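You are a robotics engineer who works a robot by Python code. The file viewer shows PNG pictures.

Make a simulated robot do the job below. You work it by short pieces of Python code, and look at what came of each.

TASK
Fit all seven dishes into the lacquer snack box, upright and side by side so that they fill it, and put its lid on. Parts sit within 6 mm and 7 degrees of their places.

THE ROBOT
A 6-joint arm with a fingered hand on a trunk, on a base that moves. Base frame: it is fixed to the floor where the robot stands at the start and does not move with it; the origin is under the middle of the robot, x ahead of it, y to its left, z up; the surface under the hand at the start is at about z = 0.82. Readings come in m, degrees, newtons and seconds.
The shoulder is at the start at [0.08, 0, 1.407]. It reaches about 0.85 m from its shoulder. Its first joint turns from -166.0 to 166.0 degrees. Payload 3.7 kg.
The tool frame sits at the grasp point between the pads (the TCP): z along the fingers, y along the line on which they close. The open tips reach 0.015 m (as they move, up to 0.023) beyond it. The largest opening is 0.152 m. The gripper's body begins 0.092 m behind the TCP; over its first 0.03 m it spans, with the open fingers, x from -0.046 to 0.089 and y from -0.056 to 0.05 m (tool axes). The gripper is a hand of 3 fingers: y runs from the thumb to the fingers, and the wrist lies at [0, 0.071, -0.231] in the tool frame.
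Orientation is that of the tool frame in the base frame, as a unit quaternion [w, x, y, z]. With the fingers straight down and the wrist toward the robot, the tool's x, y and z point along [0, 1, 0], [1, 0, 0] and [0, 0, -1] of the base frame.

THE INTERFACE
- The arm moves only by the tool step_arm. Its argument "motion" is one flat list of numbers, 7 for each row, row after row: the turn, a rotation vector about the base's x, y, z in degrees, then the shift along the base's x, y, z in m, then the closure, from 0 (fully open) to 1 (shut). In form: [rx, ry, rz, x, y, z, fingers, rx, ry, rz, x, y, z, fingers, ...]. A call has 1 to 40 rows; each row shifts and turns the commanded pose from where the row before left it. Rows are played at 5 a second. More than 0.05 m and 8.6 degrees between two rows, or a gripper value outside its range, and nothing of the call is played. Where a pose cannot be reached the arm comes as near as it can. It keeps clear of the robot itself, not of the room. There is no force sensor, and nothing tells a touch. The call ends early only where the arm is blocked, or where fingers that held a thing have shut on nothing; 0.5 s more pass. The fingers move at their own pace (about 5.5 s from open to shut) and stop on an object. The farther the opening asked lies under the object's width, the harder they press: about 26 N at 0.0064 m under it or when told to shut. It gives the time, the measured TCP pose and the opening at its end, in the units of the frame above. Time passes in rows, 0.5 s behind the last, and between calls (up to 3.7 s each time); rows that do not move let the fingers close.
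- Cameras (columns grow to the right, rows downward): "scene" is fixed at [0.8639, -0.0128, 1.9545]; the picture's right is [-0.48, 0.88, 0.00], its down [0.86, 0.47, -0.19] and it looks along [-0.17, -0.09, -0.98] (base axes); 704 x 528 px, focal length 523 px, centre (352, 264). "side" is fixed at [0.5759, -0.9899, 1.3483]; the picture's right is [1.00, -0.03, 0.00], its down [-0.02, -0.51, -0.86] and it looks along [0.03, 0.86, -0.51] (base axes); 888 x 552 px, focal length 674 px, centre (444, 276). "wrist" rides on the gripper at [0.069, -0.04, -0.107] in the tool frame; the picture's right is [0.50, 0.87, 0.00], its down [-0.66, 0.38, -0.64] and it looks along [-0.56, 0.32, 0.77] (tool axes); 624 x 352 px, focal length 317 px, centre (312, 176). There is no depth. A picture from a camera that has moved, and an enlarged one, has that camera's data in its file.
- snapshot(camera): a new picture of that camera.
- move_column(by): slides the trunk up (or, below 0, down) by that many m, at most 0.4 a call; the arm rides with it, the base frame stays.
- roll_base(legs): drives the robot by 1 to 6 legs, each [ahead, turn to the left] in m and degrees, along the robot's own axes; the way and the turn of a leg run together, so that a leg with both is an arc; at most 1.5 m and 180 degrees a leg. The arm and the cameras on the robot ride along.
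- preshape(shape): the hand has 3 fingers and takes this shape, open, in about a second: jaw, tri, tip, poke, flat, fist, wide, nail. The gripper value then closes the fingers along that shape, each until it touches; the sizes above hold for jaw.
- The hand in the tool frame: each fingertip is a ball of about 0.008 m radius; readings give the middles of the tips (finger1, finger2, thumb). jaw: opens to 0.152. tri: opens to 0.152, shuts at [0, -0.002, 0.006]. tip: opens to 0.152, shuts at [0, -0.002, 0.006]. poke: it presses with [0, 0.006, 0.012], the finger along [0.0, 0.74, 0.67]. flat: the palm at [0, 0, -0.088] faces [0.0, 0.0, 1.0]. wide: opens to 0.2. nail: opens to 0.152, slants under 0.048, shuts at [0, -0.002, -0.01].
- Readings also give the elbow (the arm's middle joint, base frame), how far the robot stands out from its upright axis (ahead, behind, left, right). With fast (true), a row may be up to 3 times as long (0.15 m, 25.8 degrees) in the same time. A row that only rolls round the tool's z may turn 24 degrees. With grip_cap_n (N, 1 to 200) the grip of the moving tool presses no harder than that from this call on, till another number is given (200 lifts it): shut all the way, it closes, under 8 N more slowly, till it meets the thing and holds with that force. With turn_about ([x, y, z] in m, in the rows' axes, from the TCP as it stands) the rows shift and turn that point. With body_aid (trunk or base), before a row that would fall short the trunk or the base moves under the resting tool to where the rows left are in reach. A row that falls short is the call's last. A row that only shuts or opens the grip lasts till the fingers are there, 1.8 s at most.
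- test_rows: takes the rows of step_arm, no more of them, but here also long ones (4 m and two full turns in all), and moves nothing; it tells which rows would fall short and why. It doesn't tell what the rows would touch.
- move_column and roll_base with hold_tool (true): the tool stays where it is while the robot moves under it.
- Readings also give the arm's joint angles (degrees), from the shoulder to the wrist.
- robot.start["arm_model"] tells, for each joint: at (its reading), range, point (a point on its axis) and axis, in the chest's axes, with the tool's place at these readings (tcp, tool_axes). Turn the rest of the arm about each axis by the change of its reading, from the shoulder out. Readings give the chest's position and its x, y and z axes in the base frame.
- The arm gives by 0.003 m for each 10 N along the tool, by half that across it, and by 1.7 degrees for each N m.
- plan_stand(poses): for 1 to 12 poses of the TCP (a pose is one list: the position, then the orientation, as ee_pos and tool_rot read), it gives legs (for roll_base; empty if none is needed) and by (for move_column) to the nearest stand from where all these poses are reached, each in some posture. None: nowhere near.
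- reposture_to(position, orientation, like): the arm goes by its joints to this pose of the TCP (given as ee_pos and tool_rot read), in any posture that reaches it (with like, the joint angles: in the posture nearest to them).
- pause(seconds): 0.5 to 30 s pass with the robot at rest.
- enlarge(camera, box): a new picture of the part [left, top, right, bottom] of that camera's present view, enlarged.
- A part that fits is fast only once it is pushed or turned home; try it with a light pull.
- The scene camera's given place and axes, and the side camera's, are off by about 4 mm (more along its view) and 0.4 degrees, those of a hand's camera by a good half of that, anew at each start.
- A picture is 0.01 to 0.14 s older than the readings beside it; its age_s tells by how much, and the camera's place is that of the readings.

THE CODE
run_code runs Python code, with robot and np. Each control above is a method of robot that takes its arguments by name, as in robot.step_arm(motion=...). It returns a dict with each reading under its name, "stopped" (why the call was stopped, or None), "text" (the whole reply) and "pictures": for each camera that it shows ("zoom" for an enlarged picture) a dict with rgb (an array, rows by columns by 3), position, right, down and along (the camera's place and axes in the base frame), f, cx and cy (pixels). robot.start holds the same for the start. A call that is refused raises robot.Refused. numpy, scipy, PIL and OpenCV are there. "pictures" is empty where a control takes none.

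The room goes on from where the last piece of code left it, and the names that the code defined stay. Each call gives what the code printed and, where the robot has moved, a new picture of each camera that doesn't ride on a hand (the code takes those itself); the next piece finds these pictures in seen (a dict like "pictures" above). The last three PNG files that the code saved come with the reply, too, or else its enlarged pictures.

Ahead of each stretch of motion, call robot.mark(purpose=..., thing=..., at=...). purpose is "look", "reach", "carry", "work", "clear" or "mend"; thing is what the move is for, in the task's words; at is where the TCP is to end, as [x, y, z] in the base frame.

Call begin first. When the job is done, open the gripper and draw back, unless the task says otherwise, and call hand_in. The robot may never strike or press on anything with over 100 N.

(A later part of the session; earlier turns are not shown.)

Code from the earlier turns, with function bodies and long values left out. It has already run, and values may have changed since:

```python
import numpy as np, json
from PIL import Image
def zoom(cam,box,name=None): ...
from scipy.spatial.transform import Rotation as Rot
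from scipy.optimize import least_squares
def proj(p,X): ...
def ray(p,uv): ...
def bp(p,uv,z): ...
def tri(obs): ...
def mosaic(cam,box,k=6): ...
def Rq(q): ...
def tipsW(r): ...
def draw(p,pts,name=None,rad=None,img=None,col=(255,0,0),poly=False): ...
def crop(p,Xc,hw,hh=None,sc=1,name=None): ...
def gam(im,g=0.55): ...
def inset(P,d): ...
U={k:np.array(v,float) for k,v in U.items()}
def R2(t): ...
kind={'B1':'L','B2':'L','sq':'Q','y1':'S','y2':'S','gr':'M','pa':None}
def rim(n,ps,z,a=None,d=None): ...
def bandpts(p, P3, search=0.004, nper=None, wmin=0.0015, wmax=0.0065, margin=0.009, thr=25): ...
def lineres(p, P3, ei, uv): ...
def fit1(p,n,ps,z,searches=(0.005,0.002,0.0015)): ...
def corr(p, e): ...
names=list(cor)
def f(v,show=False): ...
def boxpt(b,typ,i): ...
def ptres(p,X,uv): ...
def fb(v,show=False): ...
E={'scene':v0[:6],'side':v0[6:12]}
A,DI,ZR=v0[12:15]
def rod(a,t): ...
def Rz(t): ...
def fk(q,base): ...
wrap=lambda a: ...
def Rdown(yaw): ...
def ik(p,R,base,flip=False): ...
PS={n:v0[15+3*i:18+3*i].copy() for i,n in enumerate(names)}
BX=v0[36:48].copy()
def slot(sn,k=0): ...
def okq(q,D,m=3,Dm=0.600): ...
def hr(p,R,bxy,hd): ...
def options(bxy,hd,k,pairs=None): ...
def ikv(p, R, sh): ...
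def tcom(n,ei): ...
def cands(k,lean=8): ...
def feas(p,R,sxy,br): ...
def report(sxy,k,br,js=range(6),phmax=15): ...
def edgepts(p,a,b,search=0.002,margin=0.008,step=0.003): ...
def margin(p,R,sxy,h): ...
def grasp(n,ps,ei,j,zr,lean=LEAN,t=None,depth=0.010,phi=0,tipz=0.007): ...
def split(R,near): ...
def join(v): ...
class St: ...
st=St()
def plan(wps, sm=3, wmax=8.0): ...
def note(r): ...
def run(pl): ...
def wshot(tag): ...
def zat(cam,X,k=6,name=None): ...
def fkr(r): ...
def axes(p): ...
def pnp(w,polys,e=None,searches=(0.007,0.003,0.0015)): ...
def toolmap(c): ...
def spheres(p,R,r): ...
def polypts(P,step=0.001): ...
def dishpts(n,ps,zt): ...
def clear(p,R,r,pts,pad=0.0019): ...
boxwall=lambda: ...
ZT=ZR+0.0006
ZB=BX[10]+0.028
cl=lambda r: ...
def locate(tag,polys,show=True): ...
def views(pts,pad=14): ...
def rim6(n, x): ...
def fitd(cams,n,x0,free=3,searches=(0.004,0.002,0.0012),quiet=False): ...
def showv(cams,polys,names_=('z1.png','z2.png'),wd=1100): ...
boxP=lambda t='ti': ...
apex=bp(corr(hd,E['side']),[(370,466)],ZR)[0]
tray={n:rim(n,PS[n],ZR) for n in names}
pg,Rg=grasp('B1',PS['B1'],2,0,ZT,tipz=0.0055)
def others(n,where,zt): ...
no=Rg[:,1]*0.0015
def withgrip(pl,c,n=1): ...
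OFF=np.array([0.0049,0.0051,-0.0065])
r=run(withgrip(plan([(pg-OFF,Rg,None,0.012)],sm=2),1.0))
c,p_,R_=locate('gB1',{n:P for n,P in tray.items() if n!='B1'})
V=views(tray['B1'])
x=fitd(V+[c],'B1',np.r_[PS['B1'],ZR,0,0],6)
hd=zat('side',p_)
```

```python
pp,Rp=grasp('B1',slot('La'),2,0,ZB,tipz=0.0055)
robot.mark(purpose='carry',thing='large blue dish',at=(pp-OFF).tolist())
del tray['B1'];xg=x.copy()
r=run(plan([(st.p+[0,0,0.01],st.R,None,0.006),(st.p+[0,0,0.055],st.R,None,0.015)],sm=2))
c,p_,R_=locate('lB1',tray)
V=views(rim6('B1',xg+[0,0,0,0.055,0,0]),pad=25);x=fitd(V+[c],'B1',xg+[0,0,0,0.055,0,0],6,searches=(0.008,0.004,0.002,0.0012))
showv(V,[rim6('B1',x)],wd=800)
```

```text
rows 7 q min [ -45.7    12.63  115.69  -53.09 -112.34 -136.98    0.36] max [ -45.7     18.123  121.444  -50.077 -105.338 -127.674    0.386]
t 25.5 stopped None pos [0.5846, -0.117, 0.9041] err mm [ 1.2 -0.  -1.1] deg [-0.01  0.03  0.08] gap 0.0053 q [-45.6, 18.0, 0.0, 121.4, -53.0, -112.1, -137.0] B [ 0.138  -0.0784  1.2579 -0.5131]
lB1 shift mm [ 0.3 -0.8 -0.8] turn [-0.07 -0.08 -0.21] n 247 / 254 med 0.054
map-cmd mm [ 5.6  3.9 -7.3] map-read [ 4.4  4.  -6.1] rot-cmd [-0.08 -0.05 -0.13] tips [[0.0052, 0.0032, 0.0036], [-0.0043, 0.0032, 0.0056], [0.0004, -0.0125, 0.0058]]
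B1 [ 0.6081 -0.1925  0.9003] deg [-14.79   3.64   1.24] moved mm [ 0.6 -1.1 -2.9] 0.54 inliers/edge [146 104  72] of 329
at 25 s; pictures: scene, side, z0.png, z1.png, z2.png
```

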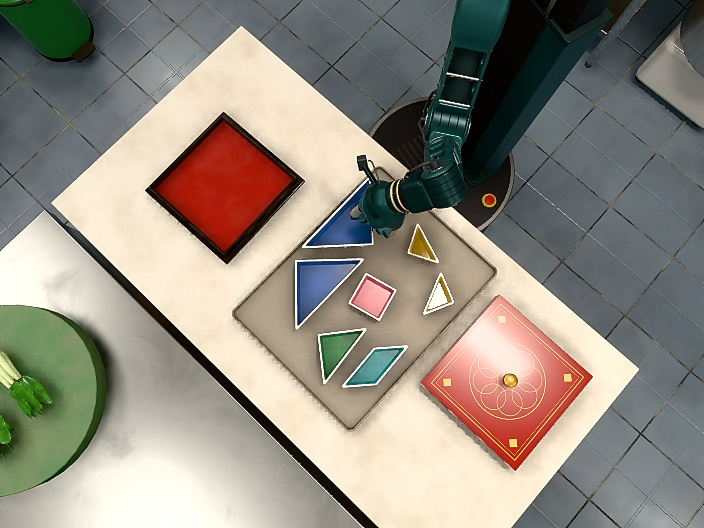

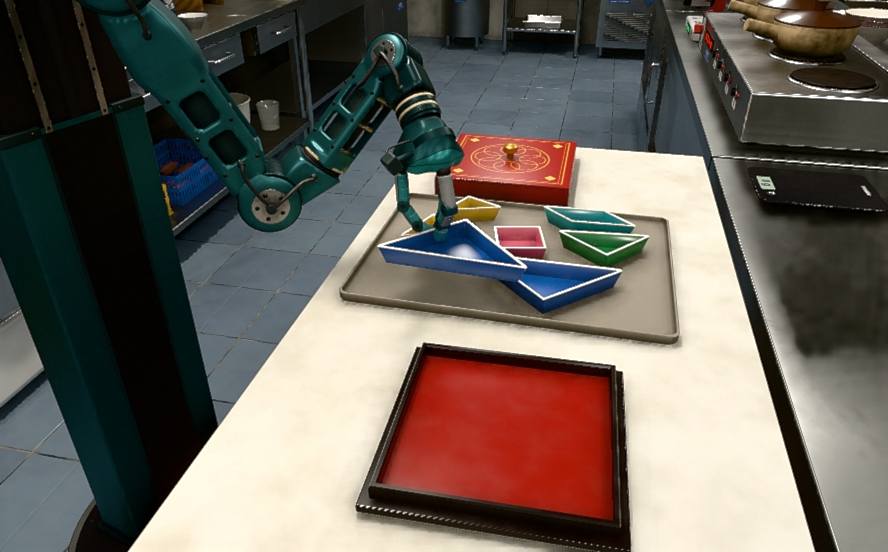

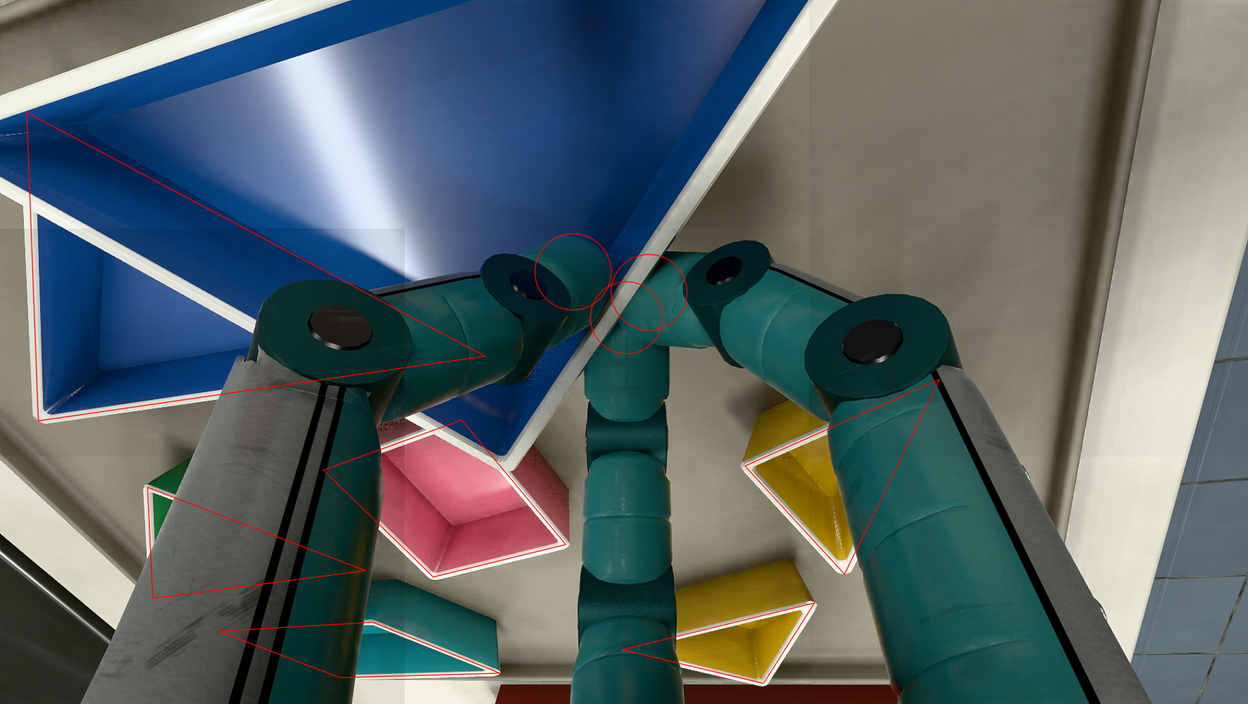

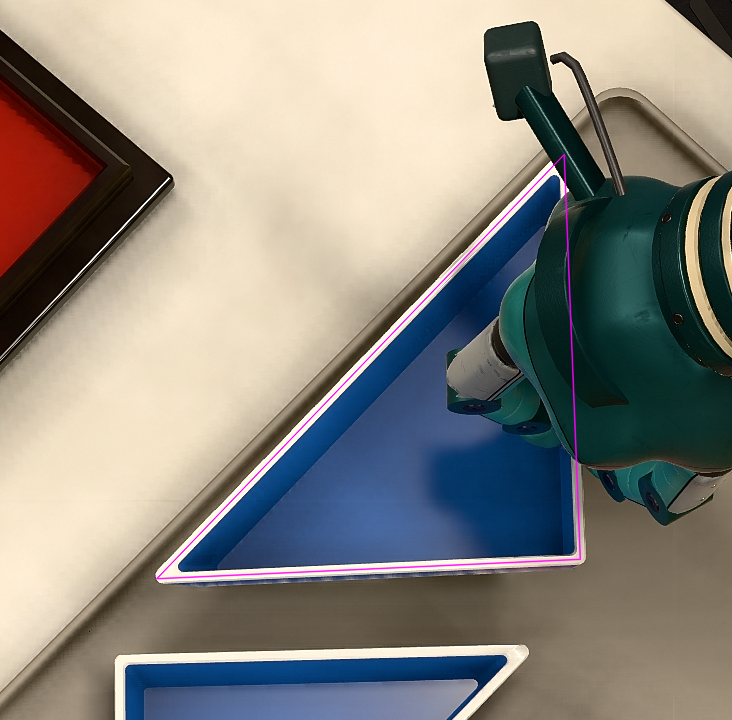

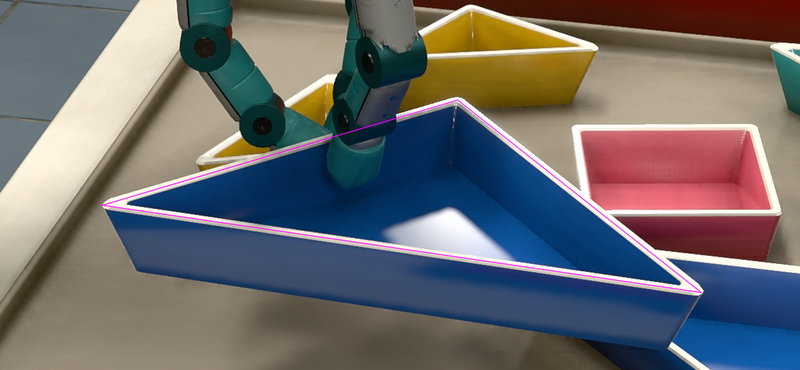

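```python
ZP=ZR+0.0105
def dframe(n,x): return rim6(n,x).mean(0),Rot.from_rotvec([x[4],x[5],0]).as_matrix()@Rz(x[2])
def goal(n,sn):
    ps=slot(sn);c=rim(n,ps,0).mean(0)[:2];ps[:2]+=(c-BX[:2])*0.010;return np.r_[ps,ZP,0,0]
def toolfor(n,x,xt):
    c0,R0=dframe(n,x);c1,R1=dframe(n,xt);D=R1@R0.T
    return c1+D@(st.p+OFF-c0)-OFF,D@st.R
up=lambda h:np.array([0,0,0,h,0,0])
xt=goal('B1','La');ph,Rh=toolfor('B1',x,xt+up(0.024))
r=run(plan([(ph+[0,0,0.022],Rh,None,0.03),(ph,Rh,None,0.015)]))
V=views(np.vstack([boxP('co'),rim6('B1',xt+up(0.024))]));x=fitd(V,'B1',xt+up(0.024),6)
showv(V,[rim6('B1',x),boxP()],wd=1000)
```

```text
rows 17 q min [ -44.86   16.65   96.44  -52.65 -111.93 -163.36    0.35] max [   8.53    28.584  123.541  -17.401  -73.826 -137.463    0.458]
t 29.1 stopped None pos [0.6078, -0.4847, 0.8842] err mm [1.8 0.3 0.1] deg [ 0.04 -0.17  0.18] gap 0.0053 q [8.4, 28.1, 0.0, 96.4, -17.3, -73.7, -162.9] B [ 0.1379 -0.0787  1.2579 -0.5131]
B1 [ 0.6334 -0.5591  0.8833] deg [-12.81   0.3    0.18] moved mm [0.2 0.5 0.7] 0.09 inliers/edge [105  85  41] of 235
at 29 s; pictures: scene, side, z1.png, z2.png
```

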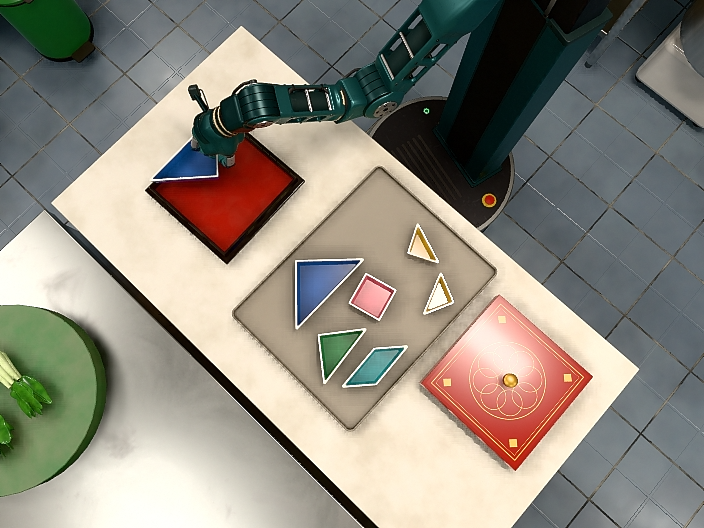

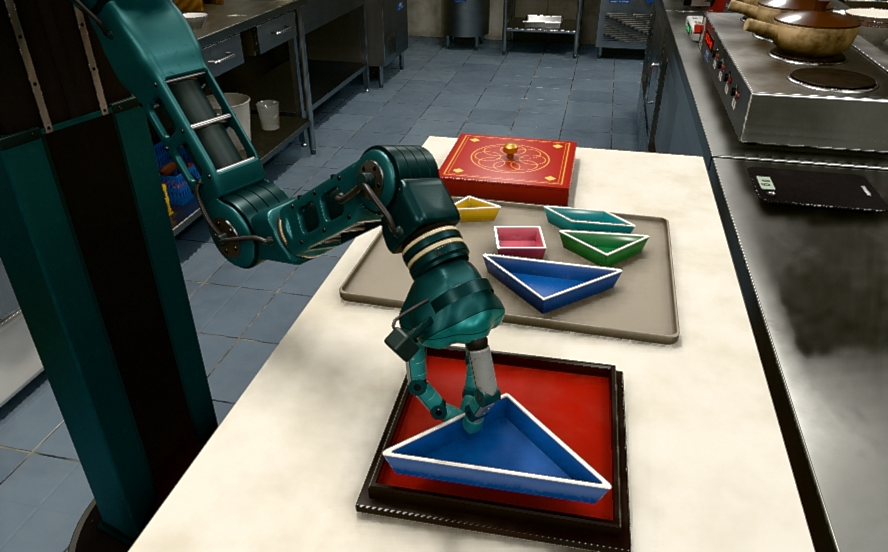

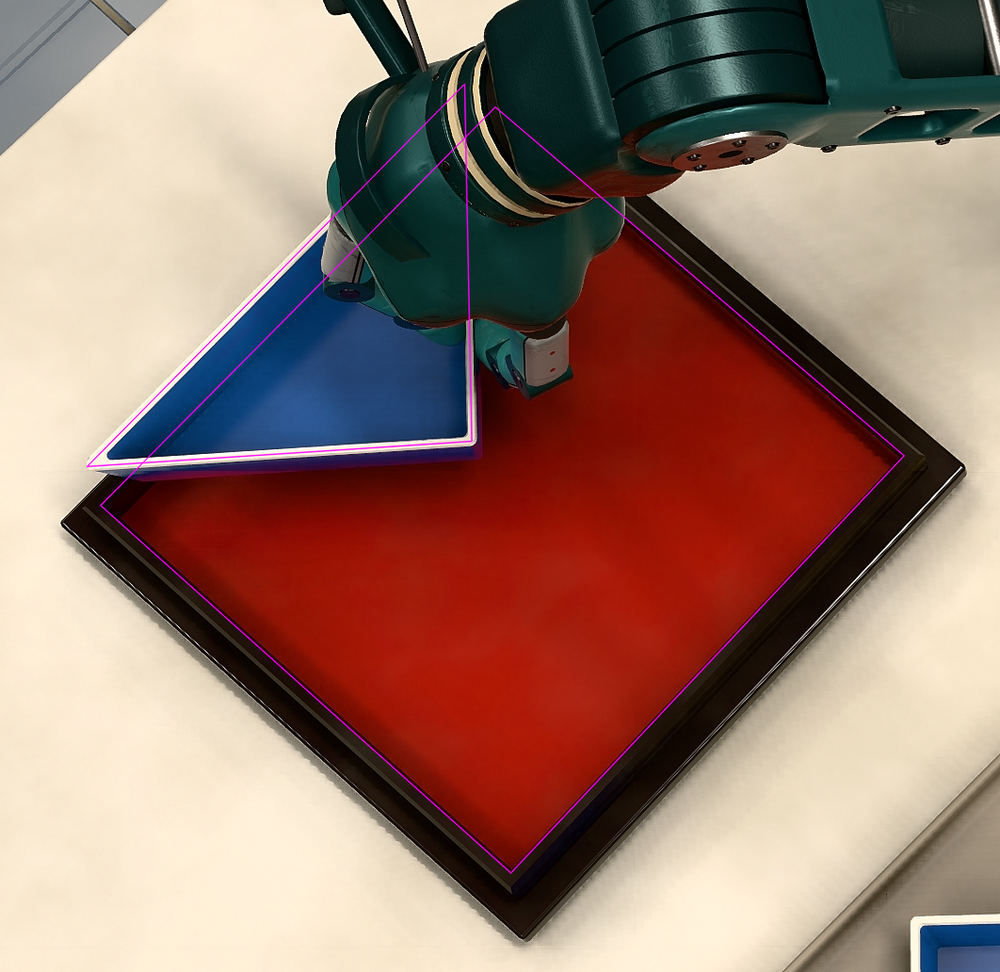

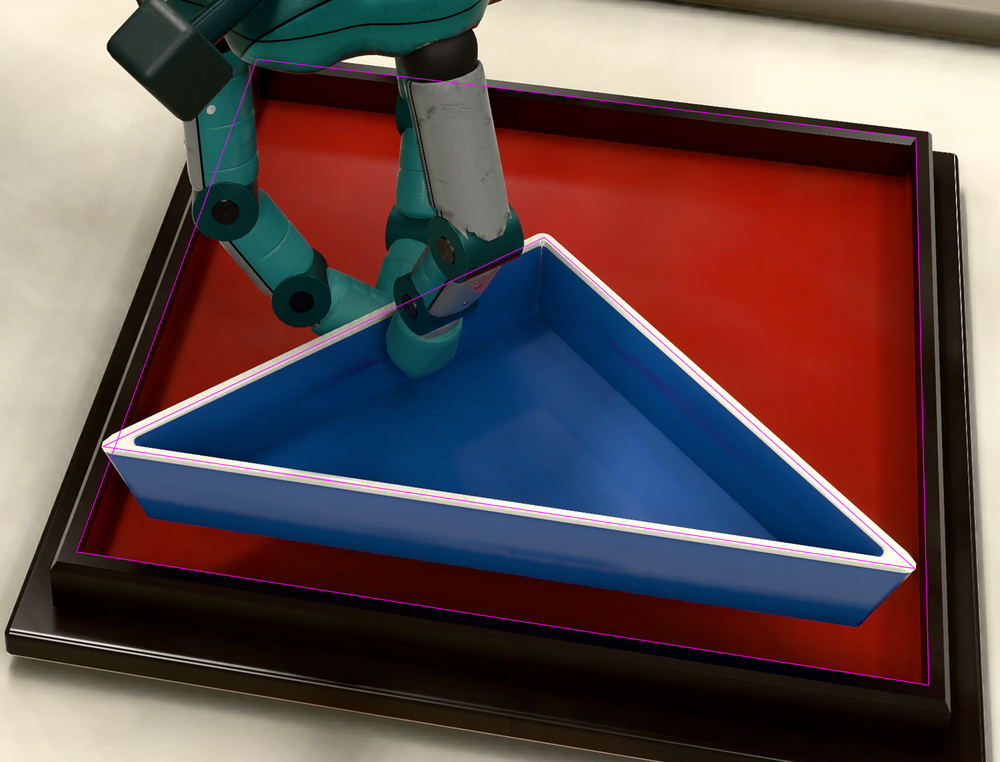

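```python
inbox={}
def grip(c):
    r=robot.step_arm(motion=[0,0,0,0,0,0,float(c)]);st.c=c;note(r);return r
pp,Rp=toolfor('B1',x,xt)
r=run(plan([(pp,Rp,None,0.007)],sm=2))
V=views(rim6('B1',xt));x=fitd(V,'B1',xt,6)
assert np.abs((x-xt)[[0,1,3]]).max()<0.0015
robot.mark(purpose='clear',thing='large blue dish',at=(st.p-st.R[:,2]*0.04).tolist())
r=grip(cl(0.0225));print(r['fingertips'])
V=views(boxP('co'),25);x=fitd(V,'B1',xt,6);showv(V,[rim6('B1',x),boxP()],wd=800)
```

```text
rows 6 q min [   8.46   26.05   93.76  -18.16  -73.56 -162.81    0.46] max [   8.488   27.858   96.316  -17.51   -69.125 -161.267    0.467]
t 30.6 stopped None pos [0.606, -0.4877, 0.8571] err mm [ 0.1 -2.2 -1.9] deg [-0.11 -0.11  0.26] gap 0.0053 q [8.5, 26.1, 0.0, 93.5, -17.9, -68.8, -161.5] B [ 0.1375 -0.0785  1.258  -0.5131]
B1 [ 0.632  -0.5607  0.858 ] deg [-12.82   0.07   0.04] moved mm [-1.1 -1.1 -0.6] 0.08 inliers/edge [106  86  39] of 234
t 32.1 stopped None pos [0.6073, -0.4866, 0.8565] err mm [ 1.4 -1.1 -2.5] deg [-0.11 -0.11  0.26] gap 0.0283 q [8.5, 25.9, 0.0, 93.6, -17.9, -68.5, -161.4] B [ 0.1377 -0.0785  1.2579 -0.5131]
[[0.0203, 0.0111, 0.0062], [-0.0206, 0.0106, 0.0069], [0.0001, -0.0223, 0.006]]
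B1 [ 0.6322 -0.5608  0.8581] deg [-12.82   0.11   0.1 ] moved mm [-1.  -1.2 -0.5] 0.09 inliers/edge [103  86  45] of 241
at 32 s; pictures: scene, side, z1.png, z2.png
```

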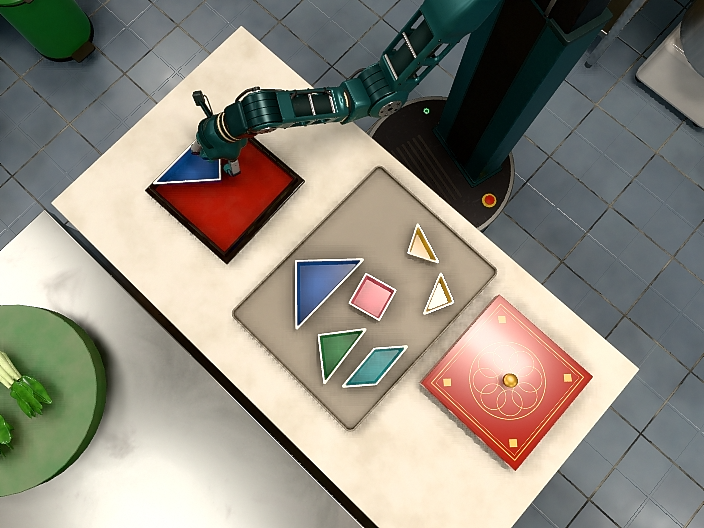

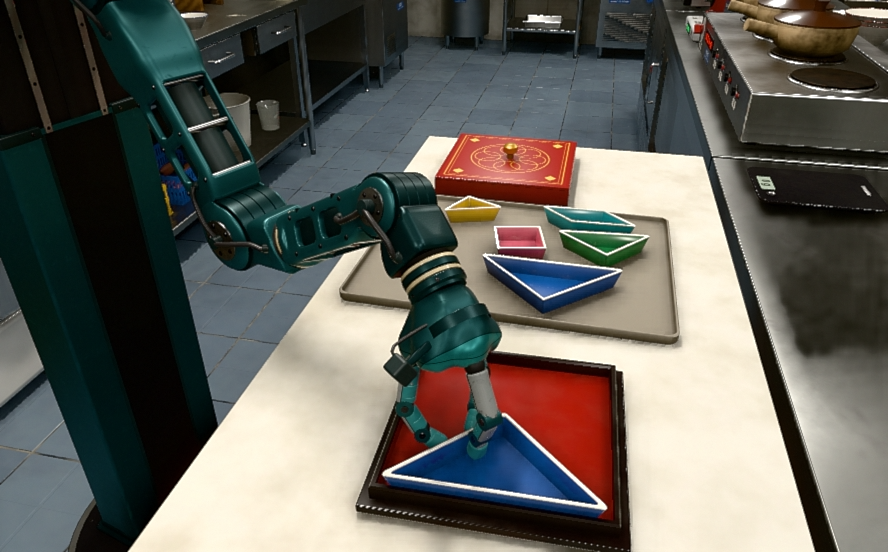

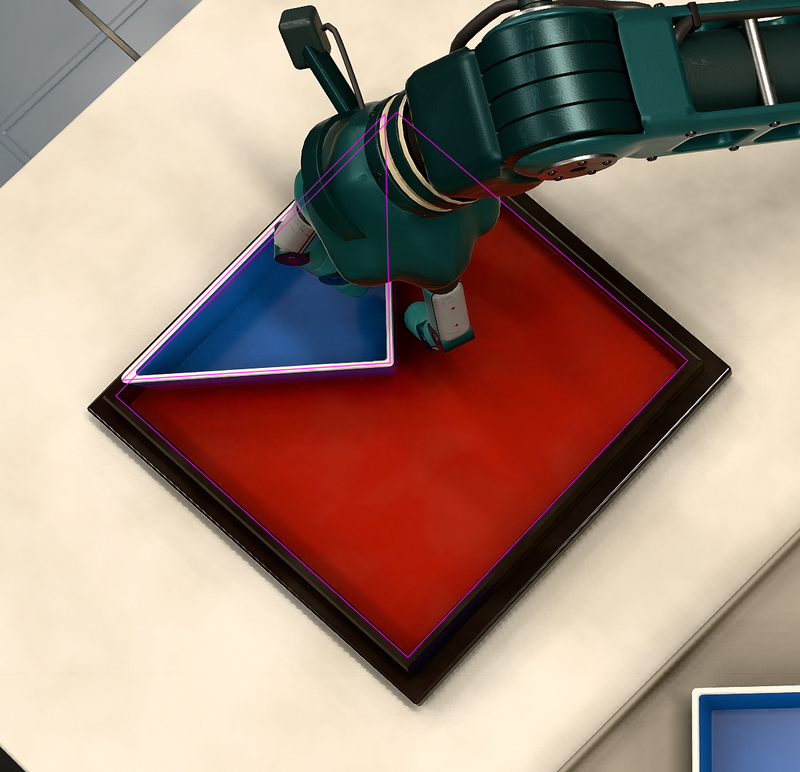

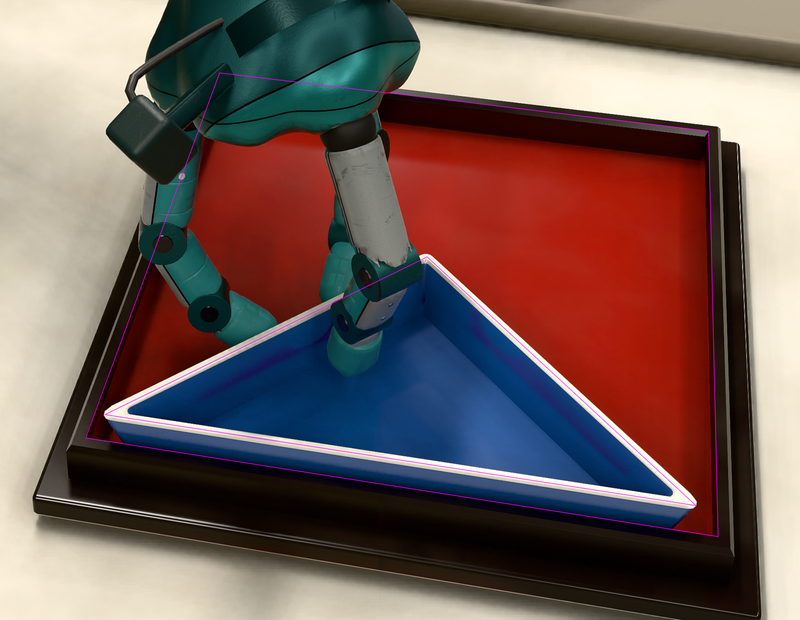

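```python
ZP=0.8581;ZB=ZP+0.0006
PS['B1']=x[:3];inbox['B1']=rim('B1',PS['B1'],ZP)
LAB={'B1':'large blue dish','B2':'second large blue dish','sq':'square pink dish','y1':'small yellow dish','y2':'small yellow dish','pa':'teal parallelogram dish','gr':'green dish'}
OFF=np.array([0.0056,0.0047,-0.0070])
def outn(n,ps,ei):
    P=rim(n,ps,0);e=P[(ei+1)%len(P)]-P[ei];e/=np.linalg.norm(e);return np.array([e[1],-e[0],0])
def setup(n,sn,ei,j,**kw):
    global G
    kw.setdefault('tipz',0.0055)
    G=St();G.n,G.sn,G.ei,G.j,G.kw=n,sn,ei,j,kw;sgn=1 if j%2==0 else -1
    G.p,G.R=grasp(n,PS[n],ei,j,ZT,**kw);G.bias=outn(n,PS[n],ei)*sgn;G.p=G.p+G.bias*0.001;G.xt=goal(n,sn)
    G.pp,G.Rp=grasp(n,G.xt[:3],ei,j,ZB,**kw);G.pp=G.pp+outn(n,G.xt[:3],ei)*sgn*0.001
    for rr in (0.0125,0.019,0.0225):
        print(rr,'own',clear(G.p,G.R,rr,dishpts(n,PS[n],ZT)),'tray',clear(G.p,G.R,rr,others(n,tray,ZT)) if len(tray)>1 else None,'box',clear(G.pp,G.Rp,rr,others(n,inbox,ZB)),'wall',clear(G.pp,G.Rp,rr,boxwall(),0))
    for p,R in ((G.p,G.R),(G.pp,G.Rp)):
        for dz in (0,0.05):
            q,D=ik(p-OFF+[0,0,dz],R,st.B);print(None if q is None else q.round(1),round(D,3))
def approach(prev,ro=0.0225,hover=0.033):
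    robot.mark(purpose='reach',thing=LAB[G.n],at=(G.p-OFF).tolist())
    a=st.p-st.R[:,2]*0.032;b=G.p+G.bias*0.001-OFF-G.R[:,2]*hover;s0,s1=split(st.R,2),split(G.R,2)
    m=lambda t,z:(np.r_[(a+(b-a)*t)[:2],z],join(s0+(s1-s0)*t),cl(ro),0.038)
    return run(plan([(a,st.R,None,0.013),m(0.15,0.915),m(0.85,0.912),(b,G.R,None,0.03)]))
def recheck(c=None,show=False):
    V=views(np.vstack(list(tray.values())+[boxP('co')]),20)
    for d,z in ((tray,ZR),(inbox,ZP)):
        for n in d:
            PS[n]=fitd(V,n,np.r_[PS[n],z,0,0],searches=(0.002,0.0012))[:3];d[n]=rim(n,PS[n],z)
    if show: showv(V,list(tray.values())+list(inbox.values())+[boxP()])
setup('B2','Lb',1,5)
r=approach('B1');recheck();c,p_,R_=locate('preB2',tray)
```

```text
0.0125 own [-2.   0.6  0.6] tray [93.8 55.4 93.1] box [50.9 62.  30.1] wall [45.7 34.9 59.3]
0.019 own [4.5 3.9 3.9] tray [97.2 50.7 96.2] box [52.7 67.5 26.2] wall [41.7 30.  61.1]
0.0225 own [8.  5.6 5.6] tray [99.1 47.8 97.9] box [53.9 70.5 23.6] wall [39.6 27.5 62. ]
[ -23.2   23.8   99.3  -11.   -79.  -155.4] 0.448
[ -23.2   28.   104.4  -10.8  -88.1 -157.1] 0.43
[ -5.9  52.4  46.5 -45.3 -93.3 -87.6] 0.583
[ -5.9  53.8  54.4 -46.1 -99.8 -94.3] 0.57
rows 14 q min [ -22.8    25.87   94.12  -18.13  -90.75 -164.28    0.41] max [   8.438   27.585  108.77   -10.613  -69.585 -156.891    0.466]
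t 35.5 stopped None pos [0.7033, -0.1821, 0.8846] err mm [ 0.3 -1.3  0.2] deg [-0.09 -0.08  0.07] gap 0.0291 q [-22.7, 25.9, 0.0, 103.9, -10.5, -85.3, -157.1] B [ 0.1376 -0.0785  1.2579 -0.5131]
B2 [ 0.7621 -0.1194  0.8481] deg [164.88   0.     0.  ] moved mm [-0.1 -0.   0. ] -0.02 inliers/edge [109  31  83] of 226
sq [ 0.7252 -0.0015  0.8481] deg [178.65   0.     0.  ] moved mm [-0. -0.  0.] 0.06 inliers/edge [27 28 28 37] of 127
y1 [0.5617 0.0121 0.8481] deg [-125.26    0.      0.  ] moved mm [0. 0. 0.] -0.0 inliers/edge [54 34 34] of 122
y2 [0.6576 0.0654 0.8481] deg [4.67 0.   0.  ] moved mm [-0. -0.  0.] 0.0 inliers/edge [46 22 34] of 102
gr [ 0.8617 -0.029   0.8481] deg [170.69   0.     0.  ] moved mm [-0. -0.  0.] -0.01 inliers/edge [84 56 56] of 196
pa [ 0.8711 -0.0002  0.8481] deg [-12.31   0.     0.  ] moved mm [-0. -0.  0.] -0.01 inliers/edge [58 35 50 29] of 173
B1 [ 0.6321 -0.5607  0.8581] deg [-12.86   0.     0.  ] moved mm [-0.1  0.1  0. ] -0.04 inliers/edge [128  86  86] of 300
preB2 shift mm [ 0.  -0.3  1. ] turn [ 0.19 -0.23  0.  ] n 315 / 321 med 0.064
map-cmd mm [ 6.   4.7 -5.7] map-read [ 5.8  6.1 -5.9] rot-cmd [ 0.1  -0.3   0.07] tips [[0.0203, 0.0111, 0.0062], [-0.0206, 0.0106, 0.0069], [0.0001, -0.0223, 0.006]]
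at 35 s; pictures: scene, side, z0.png
```

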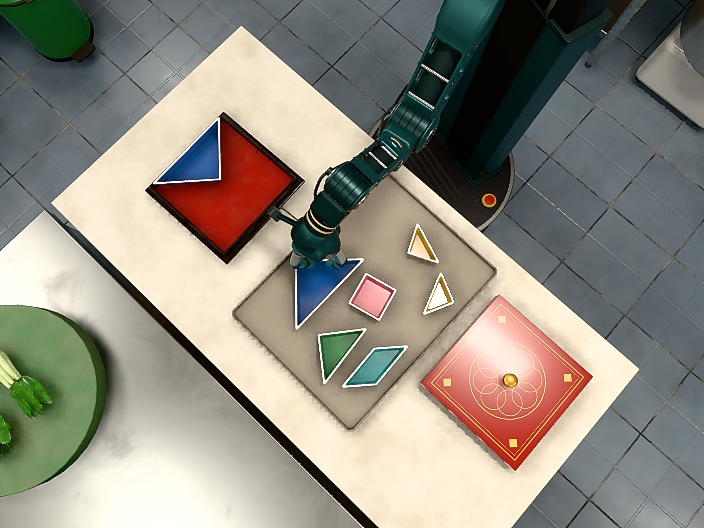

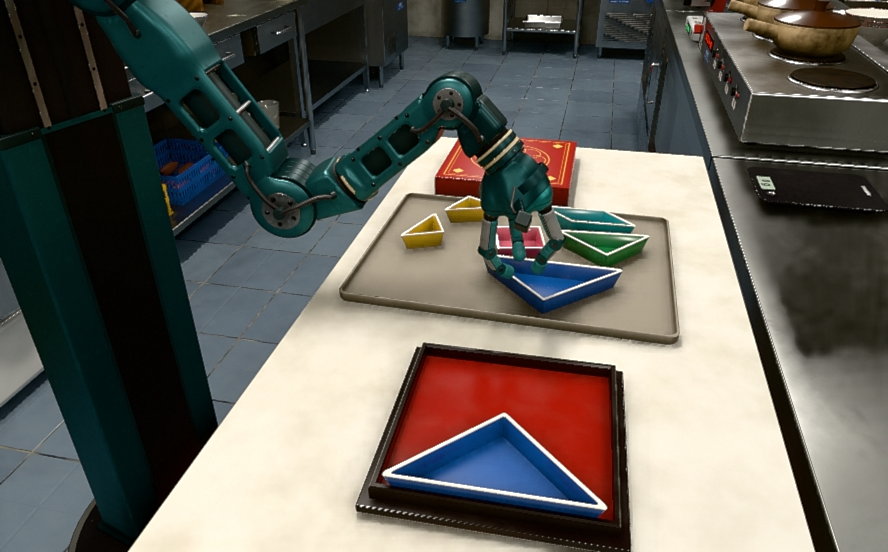

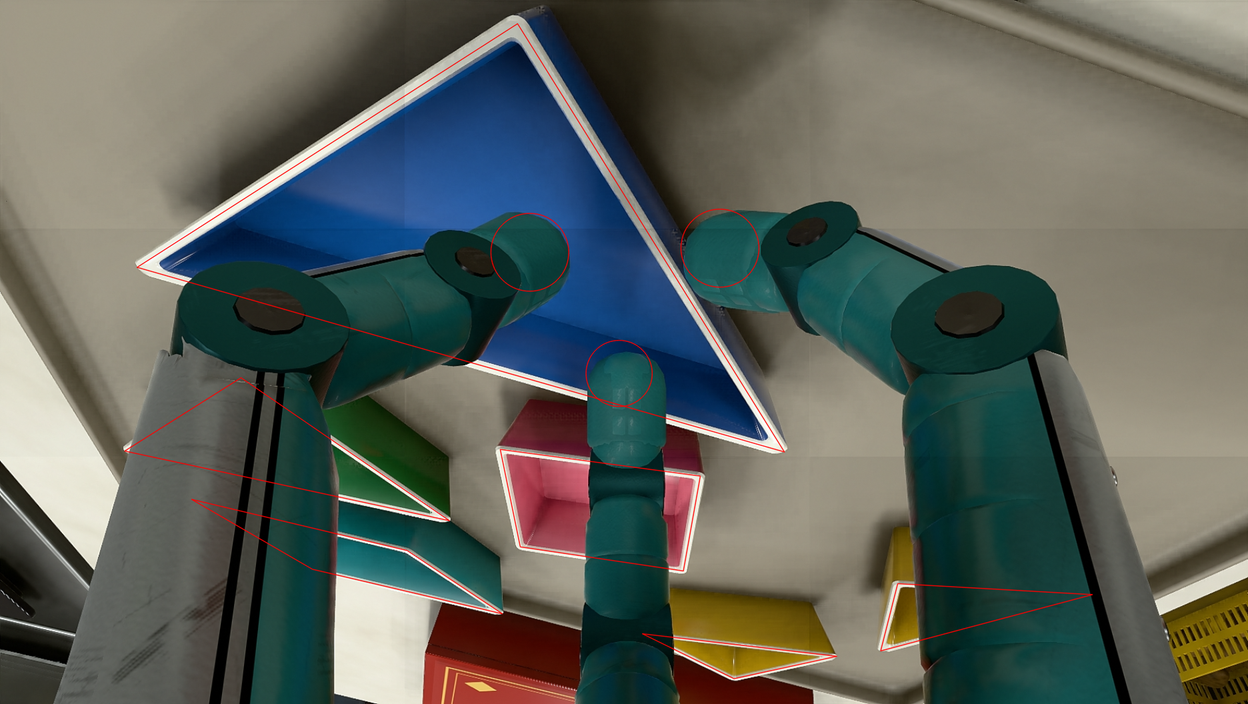

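```python
def pinch():
    global OFF
    r=run(withgrip(plan([(G.p-OFF,G.R,None,0.012)],sm=2),1.0));n=G.n
    ref={m:P for m,P in {**tray,**inbox}.items() if m!=n}
    V=views(tray[n],20);x=fitd(V,n,np.r_[PS[n],ZR,0,0],6,searches=(0.008,0.004,0.002,0.0012))
    c,p_,R_=locate('g'+n,{**ref,n:rim6(n,x)})
    hd=zat('side',p_,name='z1.png');return x
OFF=np.array([0.0058,0.0047,-0.0065])
x=pinch()
```

```text
rows 6 q min [ -23.17   23.73   99.29  -11.05  -84.73 -156.76    0.43] max [ -22.835   25.678  103.341  -10.646  -78.893 -155.351    0.448]
t 38.4 stopped None pos [0.7086, -0.1802, 0.8493] err mm [ 1.9 -1.7 -2. ] deg [-0.17 -0.12 -0.2 ] gap 0.0036 q [-23.0, 23.6, 0.0, 99.1, -11.0, -78.5, -155.5] B [ 0.1379 -0.0785  1.2579 -0.5131]
B2 [ 0.7611 -0.1202  0.8481] deg [165.17   0.18   0.02] moved mm [-0.9 -0.8  0. ] 0.29 inliers/edge [107  36  83] of 228
gB2 shift mm [ 0.7 -1.5 -1.9] turn [ 0.12  0.09 -0.09] n 246 / 256 med 0.083
map-cmd mm [ 6.5  3.4 -8.2] map-read [ 4.6  5.  -6.2] rot-cmd [-0.05 -0.03 -0.29] tips [[0.0117, 0.0063, 0.0056], [-0.0053, 0.0027, 0.005], [0.0, -0.0064, 0.0042]]
at 38 s; pictures: scene, side, z0.png, z1.png
```

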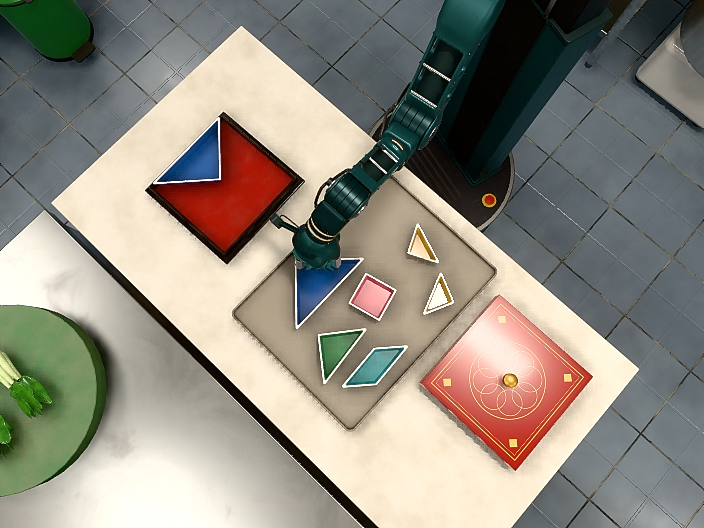

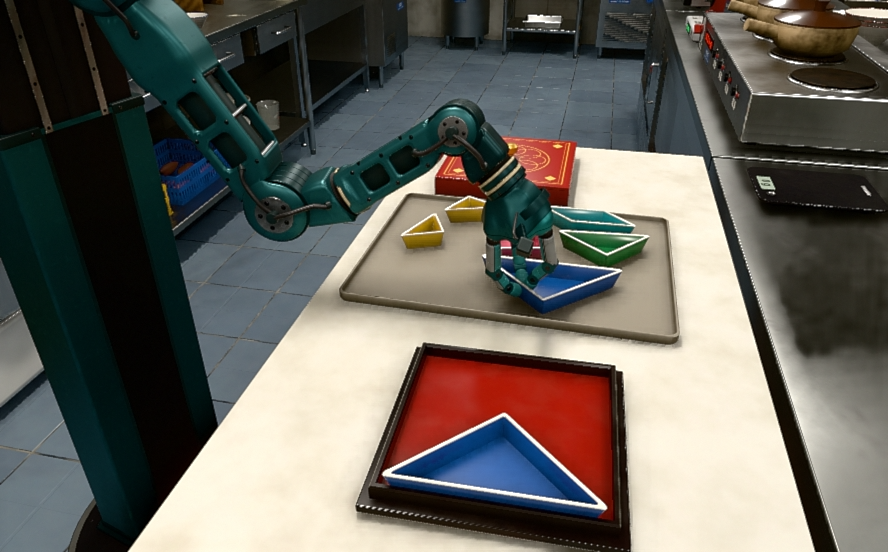

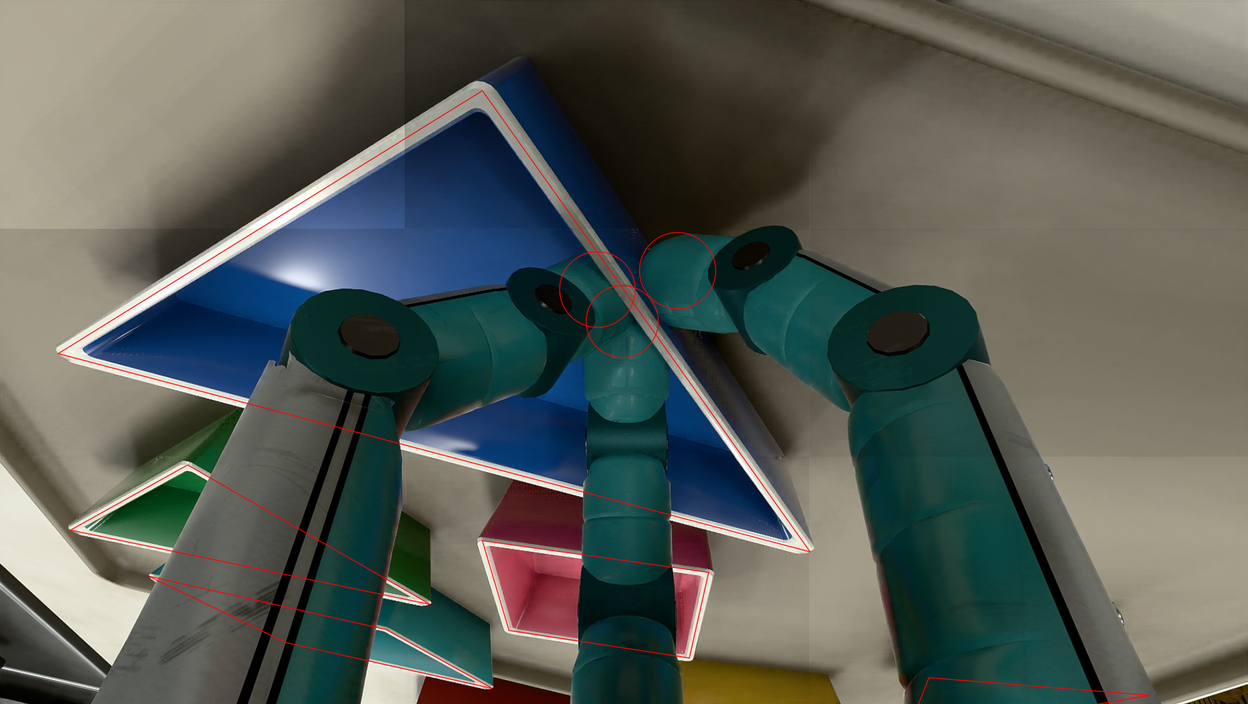

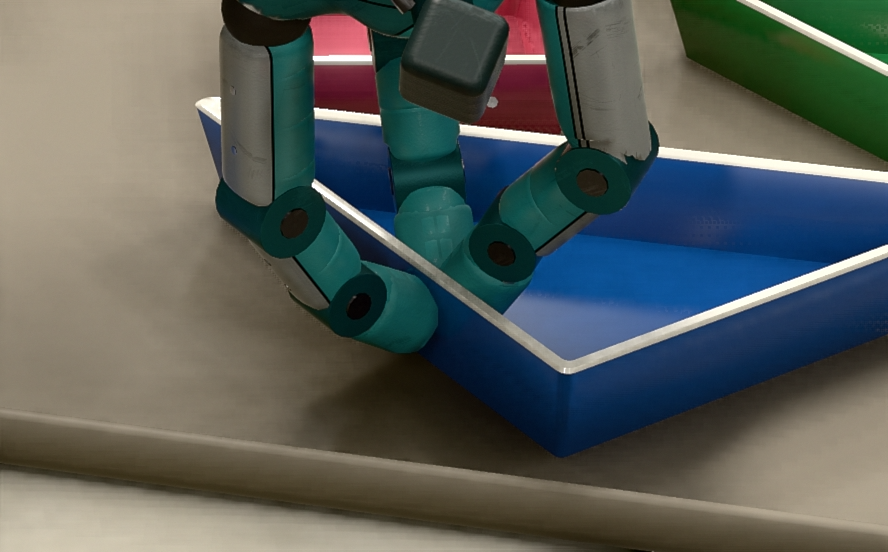

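```python
def lift(x,h=0.055):
    n=G.n;robot.mark(purpose='carry',thing=LAB[n],at=(G.pp-OFF).tolist());del tray[n]
    r=run(plan([(st.p+[0,0,0.01],st.R,None,0.007),(st.p+[0,0,h],st.R,None,0.016)],sm=2))
    V=views(rim6(n,x+up(h)),pad=25);x=fitd(V,n,x+up(h),6,searches=(0.008,0.004,0.002,0.0012))
    showv(V,[rim6(n,x)],wd=700);return x
x=lift(x)
```

```text
rows 6 q min [ -23.17   23.83   99.6   -11.03  -88.89 -157.3     0.43] max [ -23.167   28.35   104.854  -10.835  -79.286 -155.433    0.447]
t 39.9 stopped None pos [0.7093, -0.1775, 0.9054] err mm [ 2.6  1.  -0.9] deg [-0.22 -0.03 -0.2 ] gap 0.0037 q [-23.4, 28.6, 0.0, 104.4, -11.0, -88.7, -157.2] B [ 0.138  -0.0785  1.2579 -0.5131]
B2 [ 0.7629 -0.117   0.9031] deg [165.49  -1.59  -0.37] moved mm [ 1.8  3.2 -0.1] 0.33 inliers/edge [79 19 39] of 165
at 40 s; pictures: scene, side, z1.png, z2.png
```

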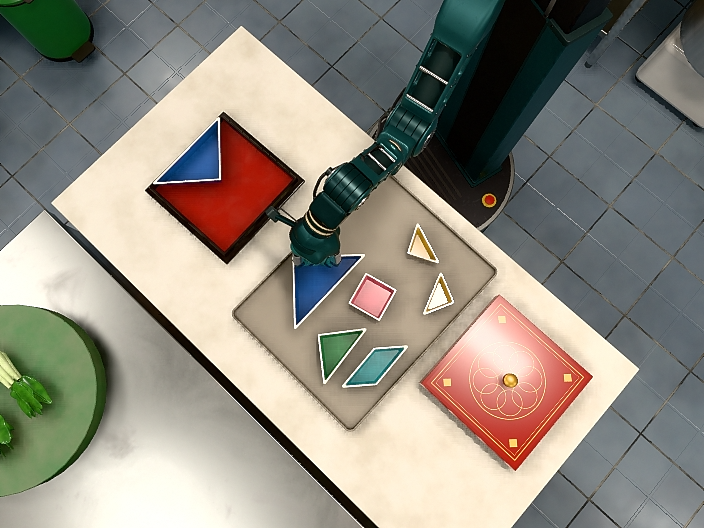

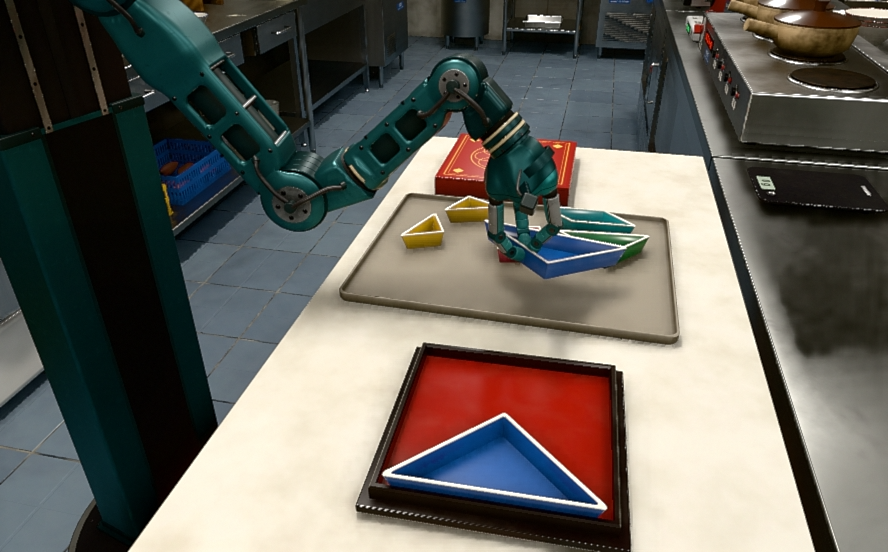

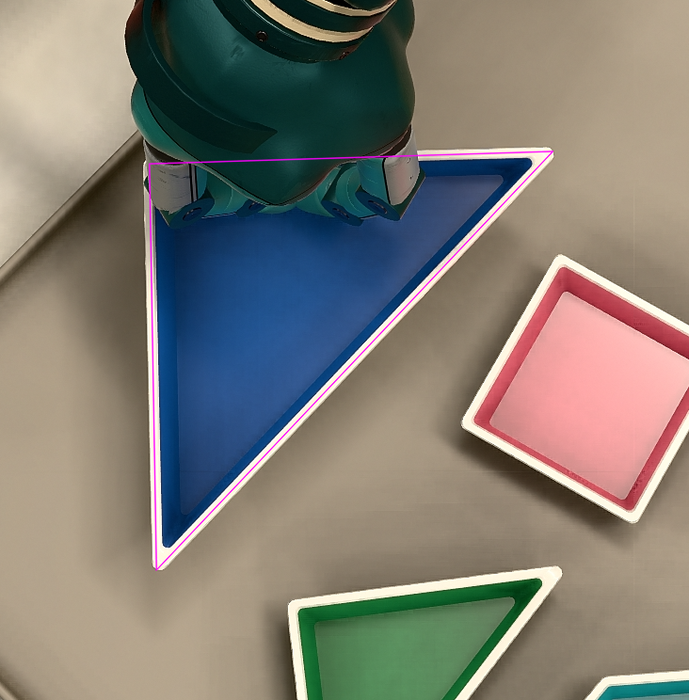

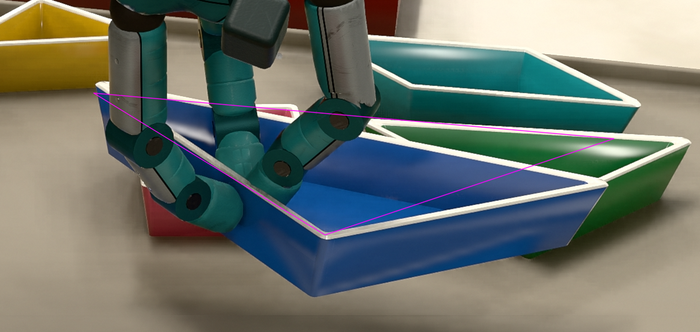

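```python
def xfrom(n,c,R):
    z=R[:,2];ax=np.cross([0,0,1.],z);sn=np.linalg.norm(ax);tv=ax/sn*np.arctan2(sn,z[2]) if sn>1e-9 else np.zeros(3)
    M=Rot.from_rotvec(-tv).as_matrix()@R;th=np.arctan2(M[1,0],M[0,0]);o=c[:2]-rim(n,np.array([0,0,th]),0).mean(0)[:2]
    return np.r_[o,th,c[2],tv[:2]]
def drooped(n,x,deg):
    P=rim6(n,x);a,b=P[G.ei],P[(G.ei+1)%len(P)];e=(b-a)/np.linalg.norm(b-a);M=rod(e,-np.radians(deg));pv=a-[0,0,0.01];c,R=dframe(n,x)
    y=xfrom(n,pv+M@(c-pv),M@R);y[2]=x[2]+wrap(y[2]-x[2]);return y
def score(cams,n,x):
    t=0
    for c in cams:
        o=bandpts(c,rim6(n,x),0.001,thr=35)
        if o: t+=(abs(lineres(c,rim6(n,x),np.array([a[0] for a in o]),np.array([a[1] for a in o])))<0.0004).sum()
    return t
def fitm(cams,n,x0,degs=(0,4,8,12)):
    c=[fitd(cams,n,drooped(n,x0,d),6,searches=(0.005,0.0025,0.0012),quiet=True) for d in degs];sc=[score(cams,n,y) for y in c];print('scores',sc)
    y=fitd(cams,n,c[int(np.argmax(sc))],6,searches=(0.001,));print('  off mm',((dframe(n,y)[0]-dframe(n,x0)[0])*1e3).round(1),'deg',np.degrees(y[2]-x0[2]).round(2));return y
x=fitm(V,'B2',np.r_[0.7611,-0.1202,np.radians(165.17),ZR+0.055,0,0]);showv(V,[rim6('B2',x)],wd=700)
w=wshot('lB2');Image.fromarray(w['rgb']).resize((1248,704)).save('z0.png')
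```

```text
B2 not seen
B2 not seen
B2 not seen
B2 not seen
scores [0, 0, 0, 0]
B2 not seen
  off mm [0. 0. 0.] deg 0.0
at 40 s; pictures: z1.png, z2.png, z0.png
```

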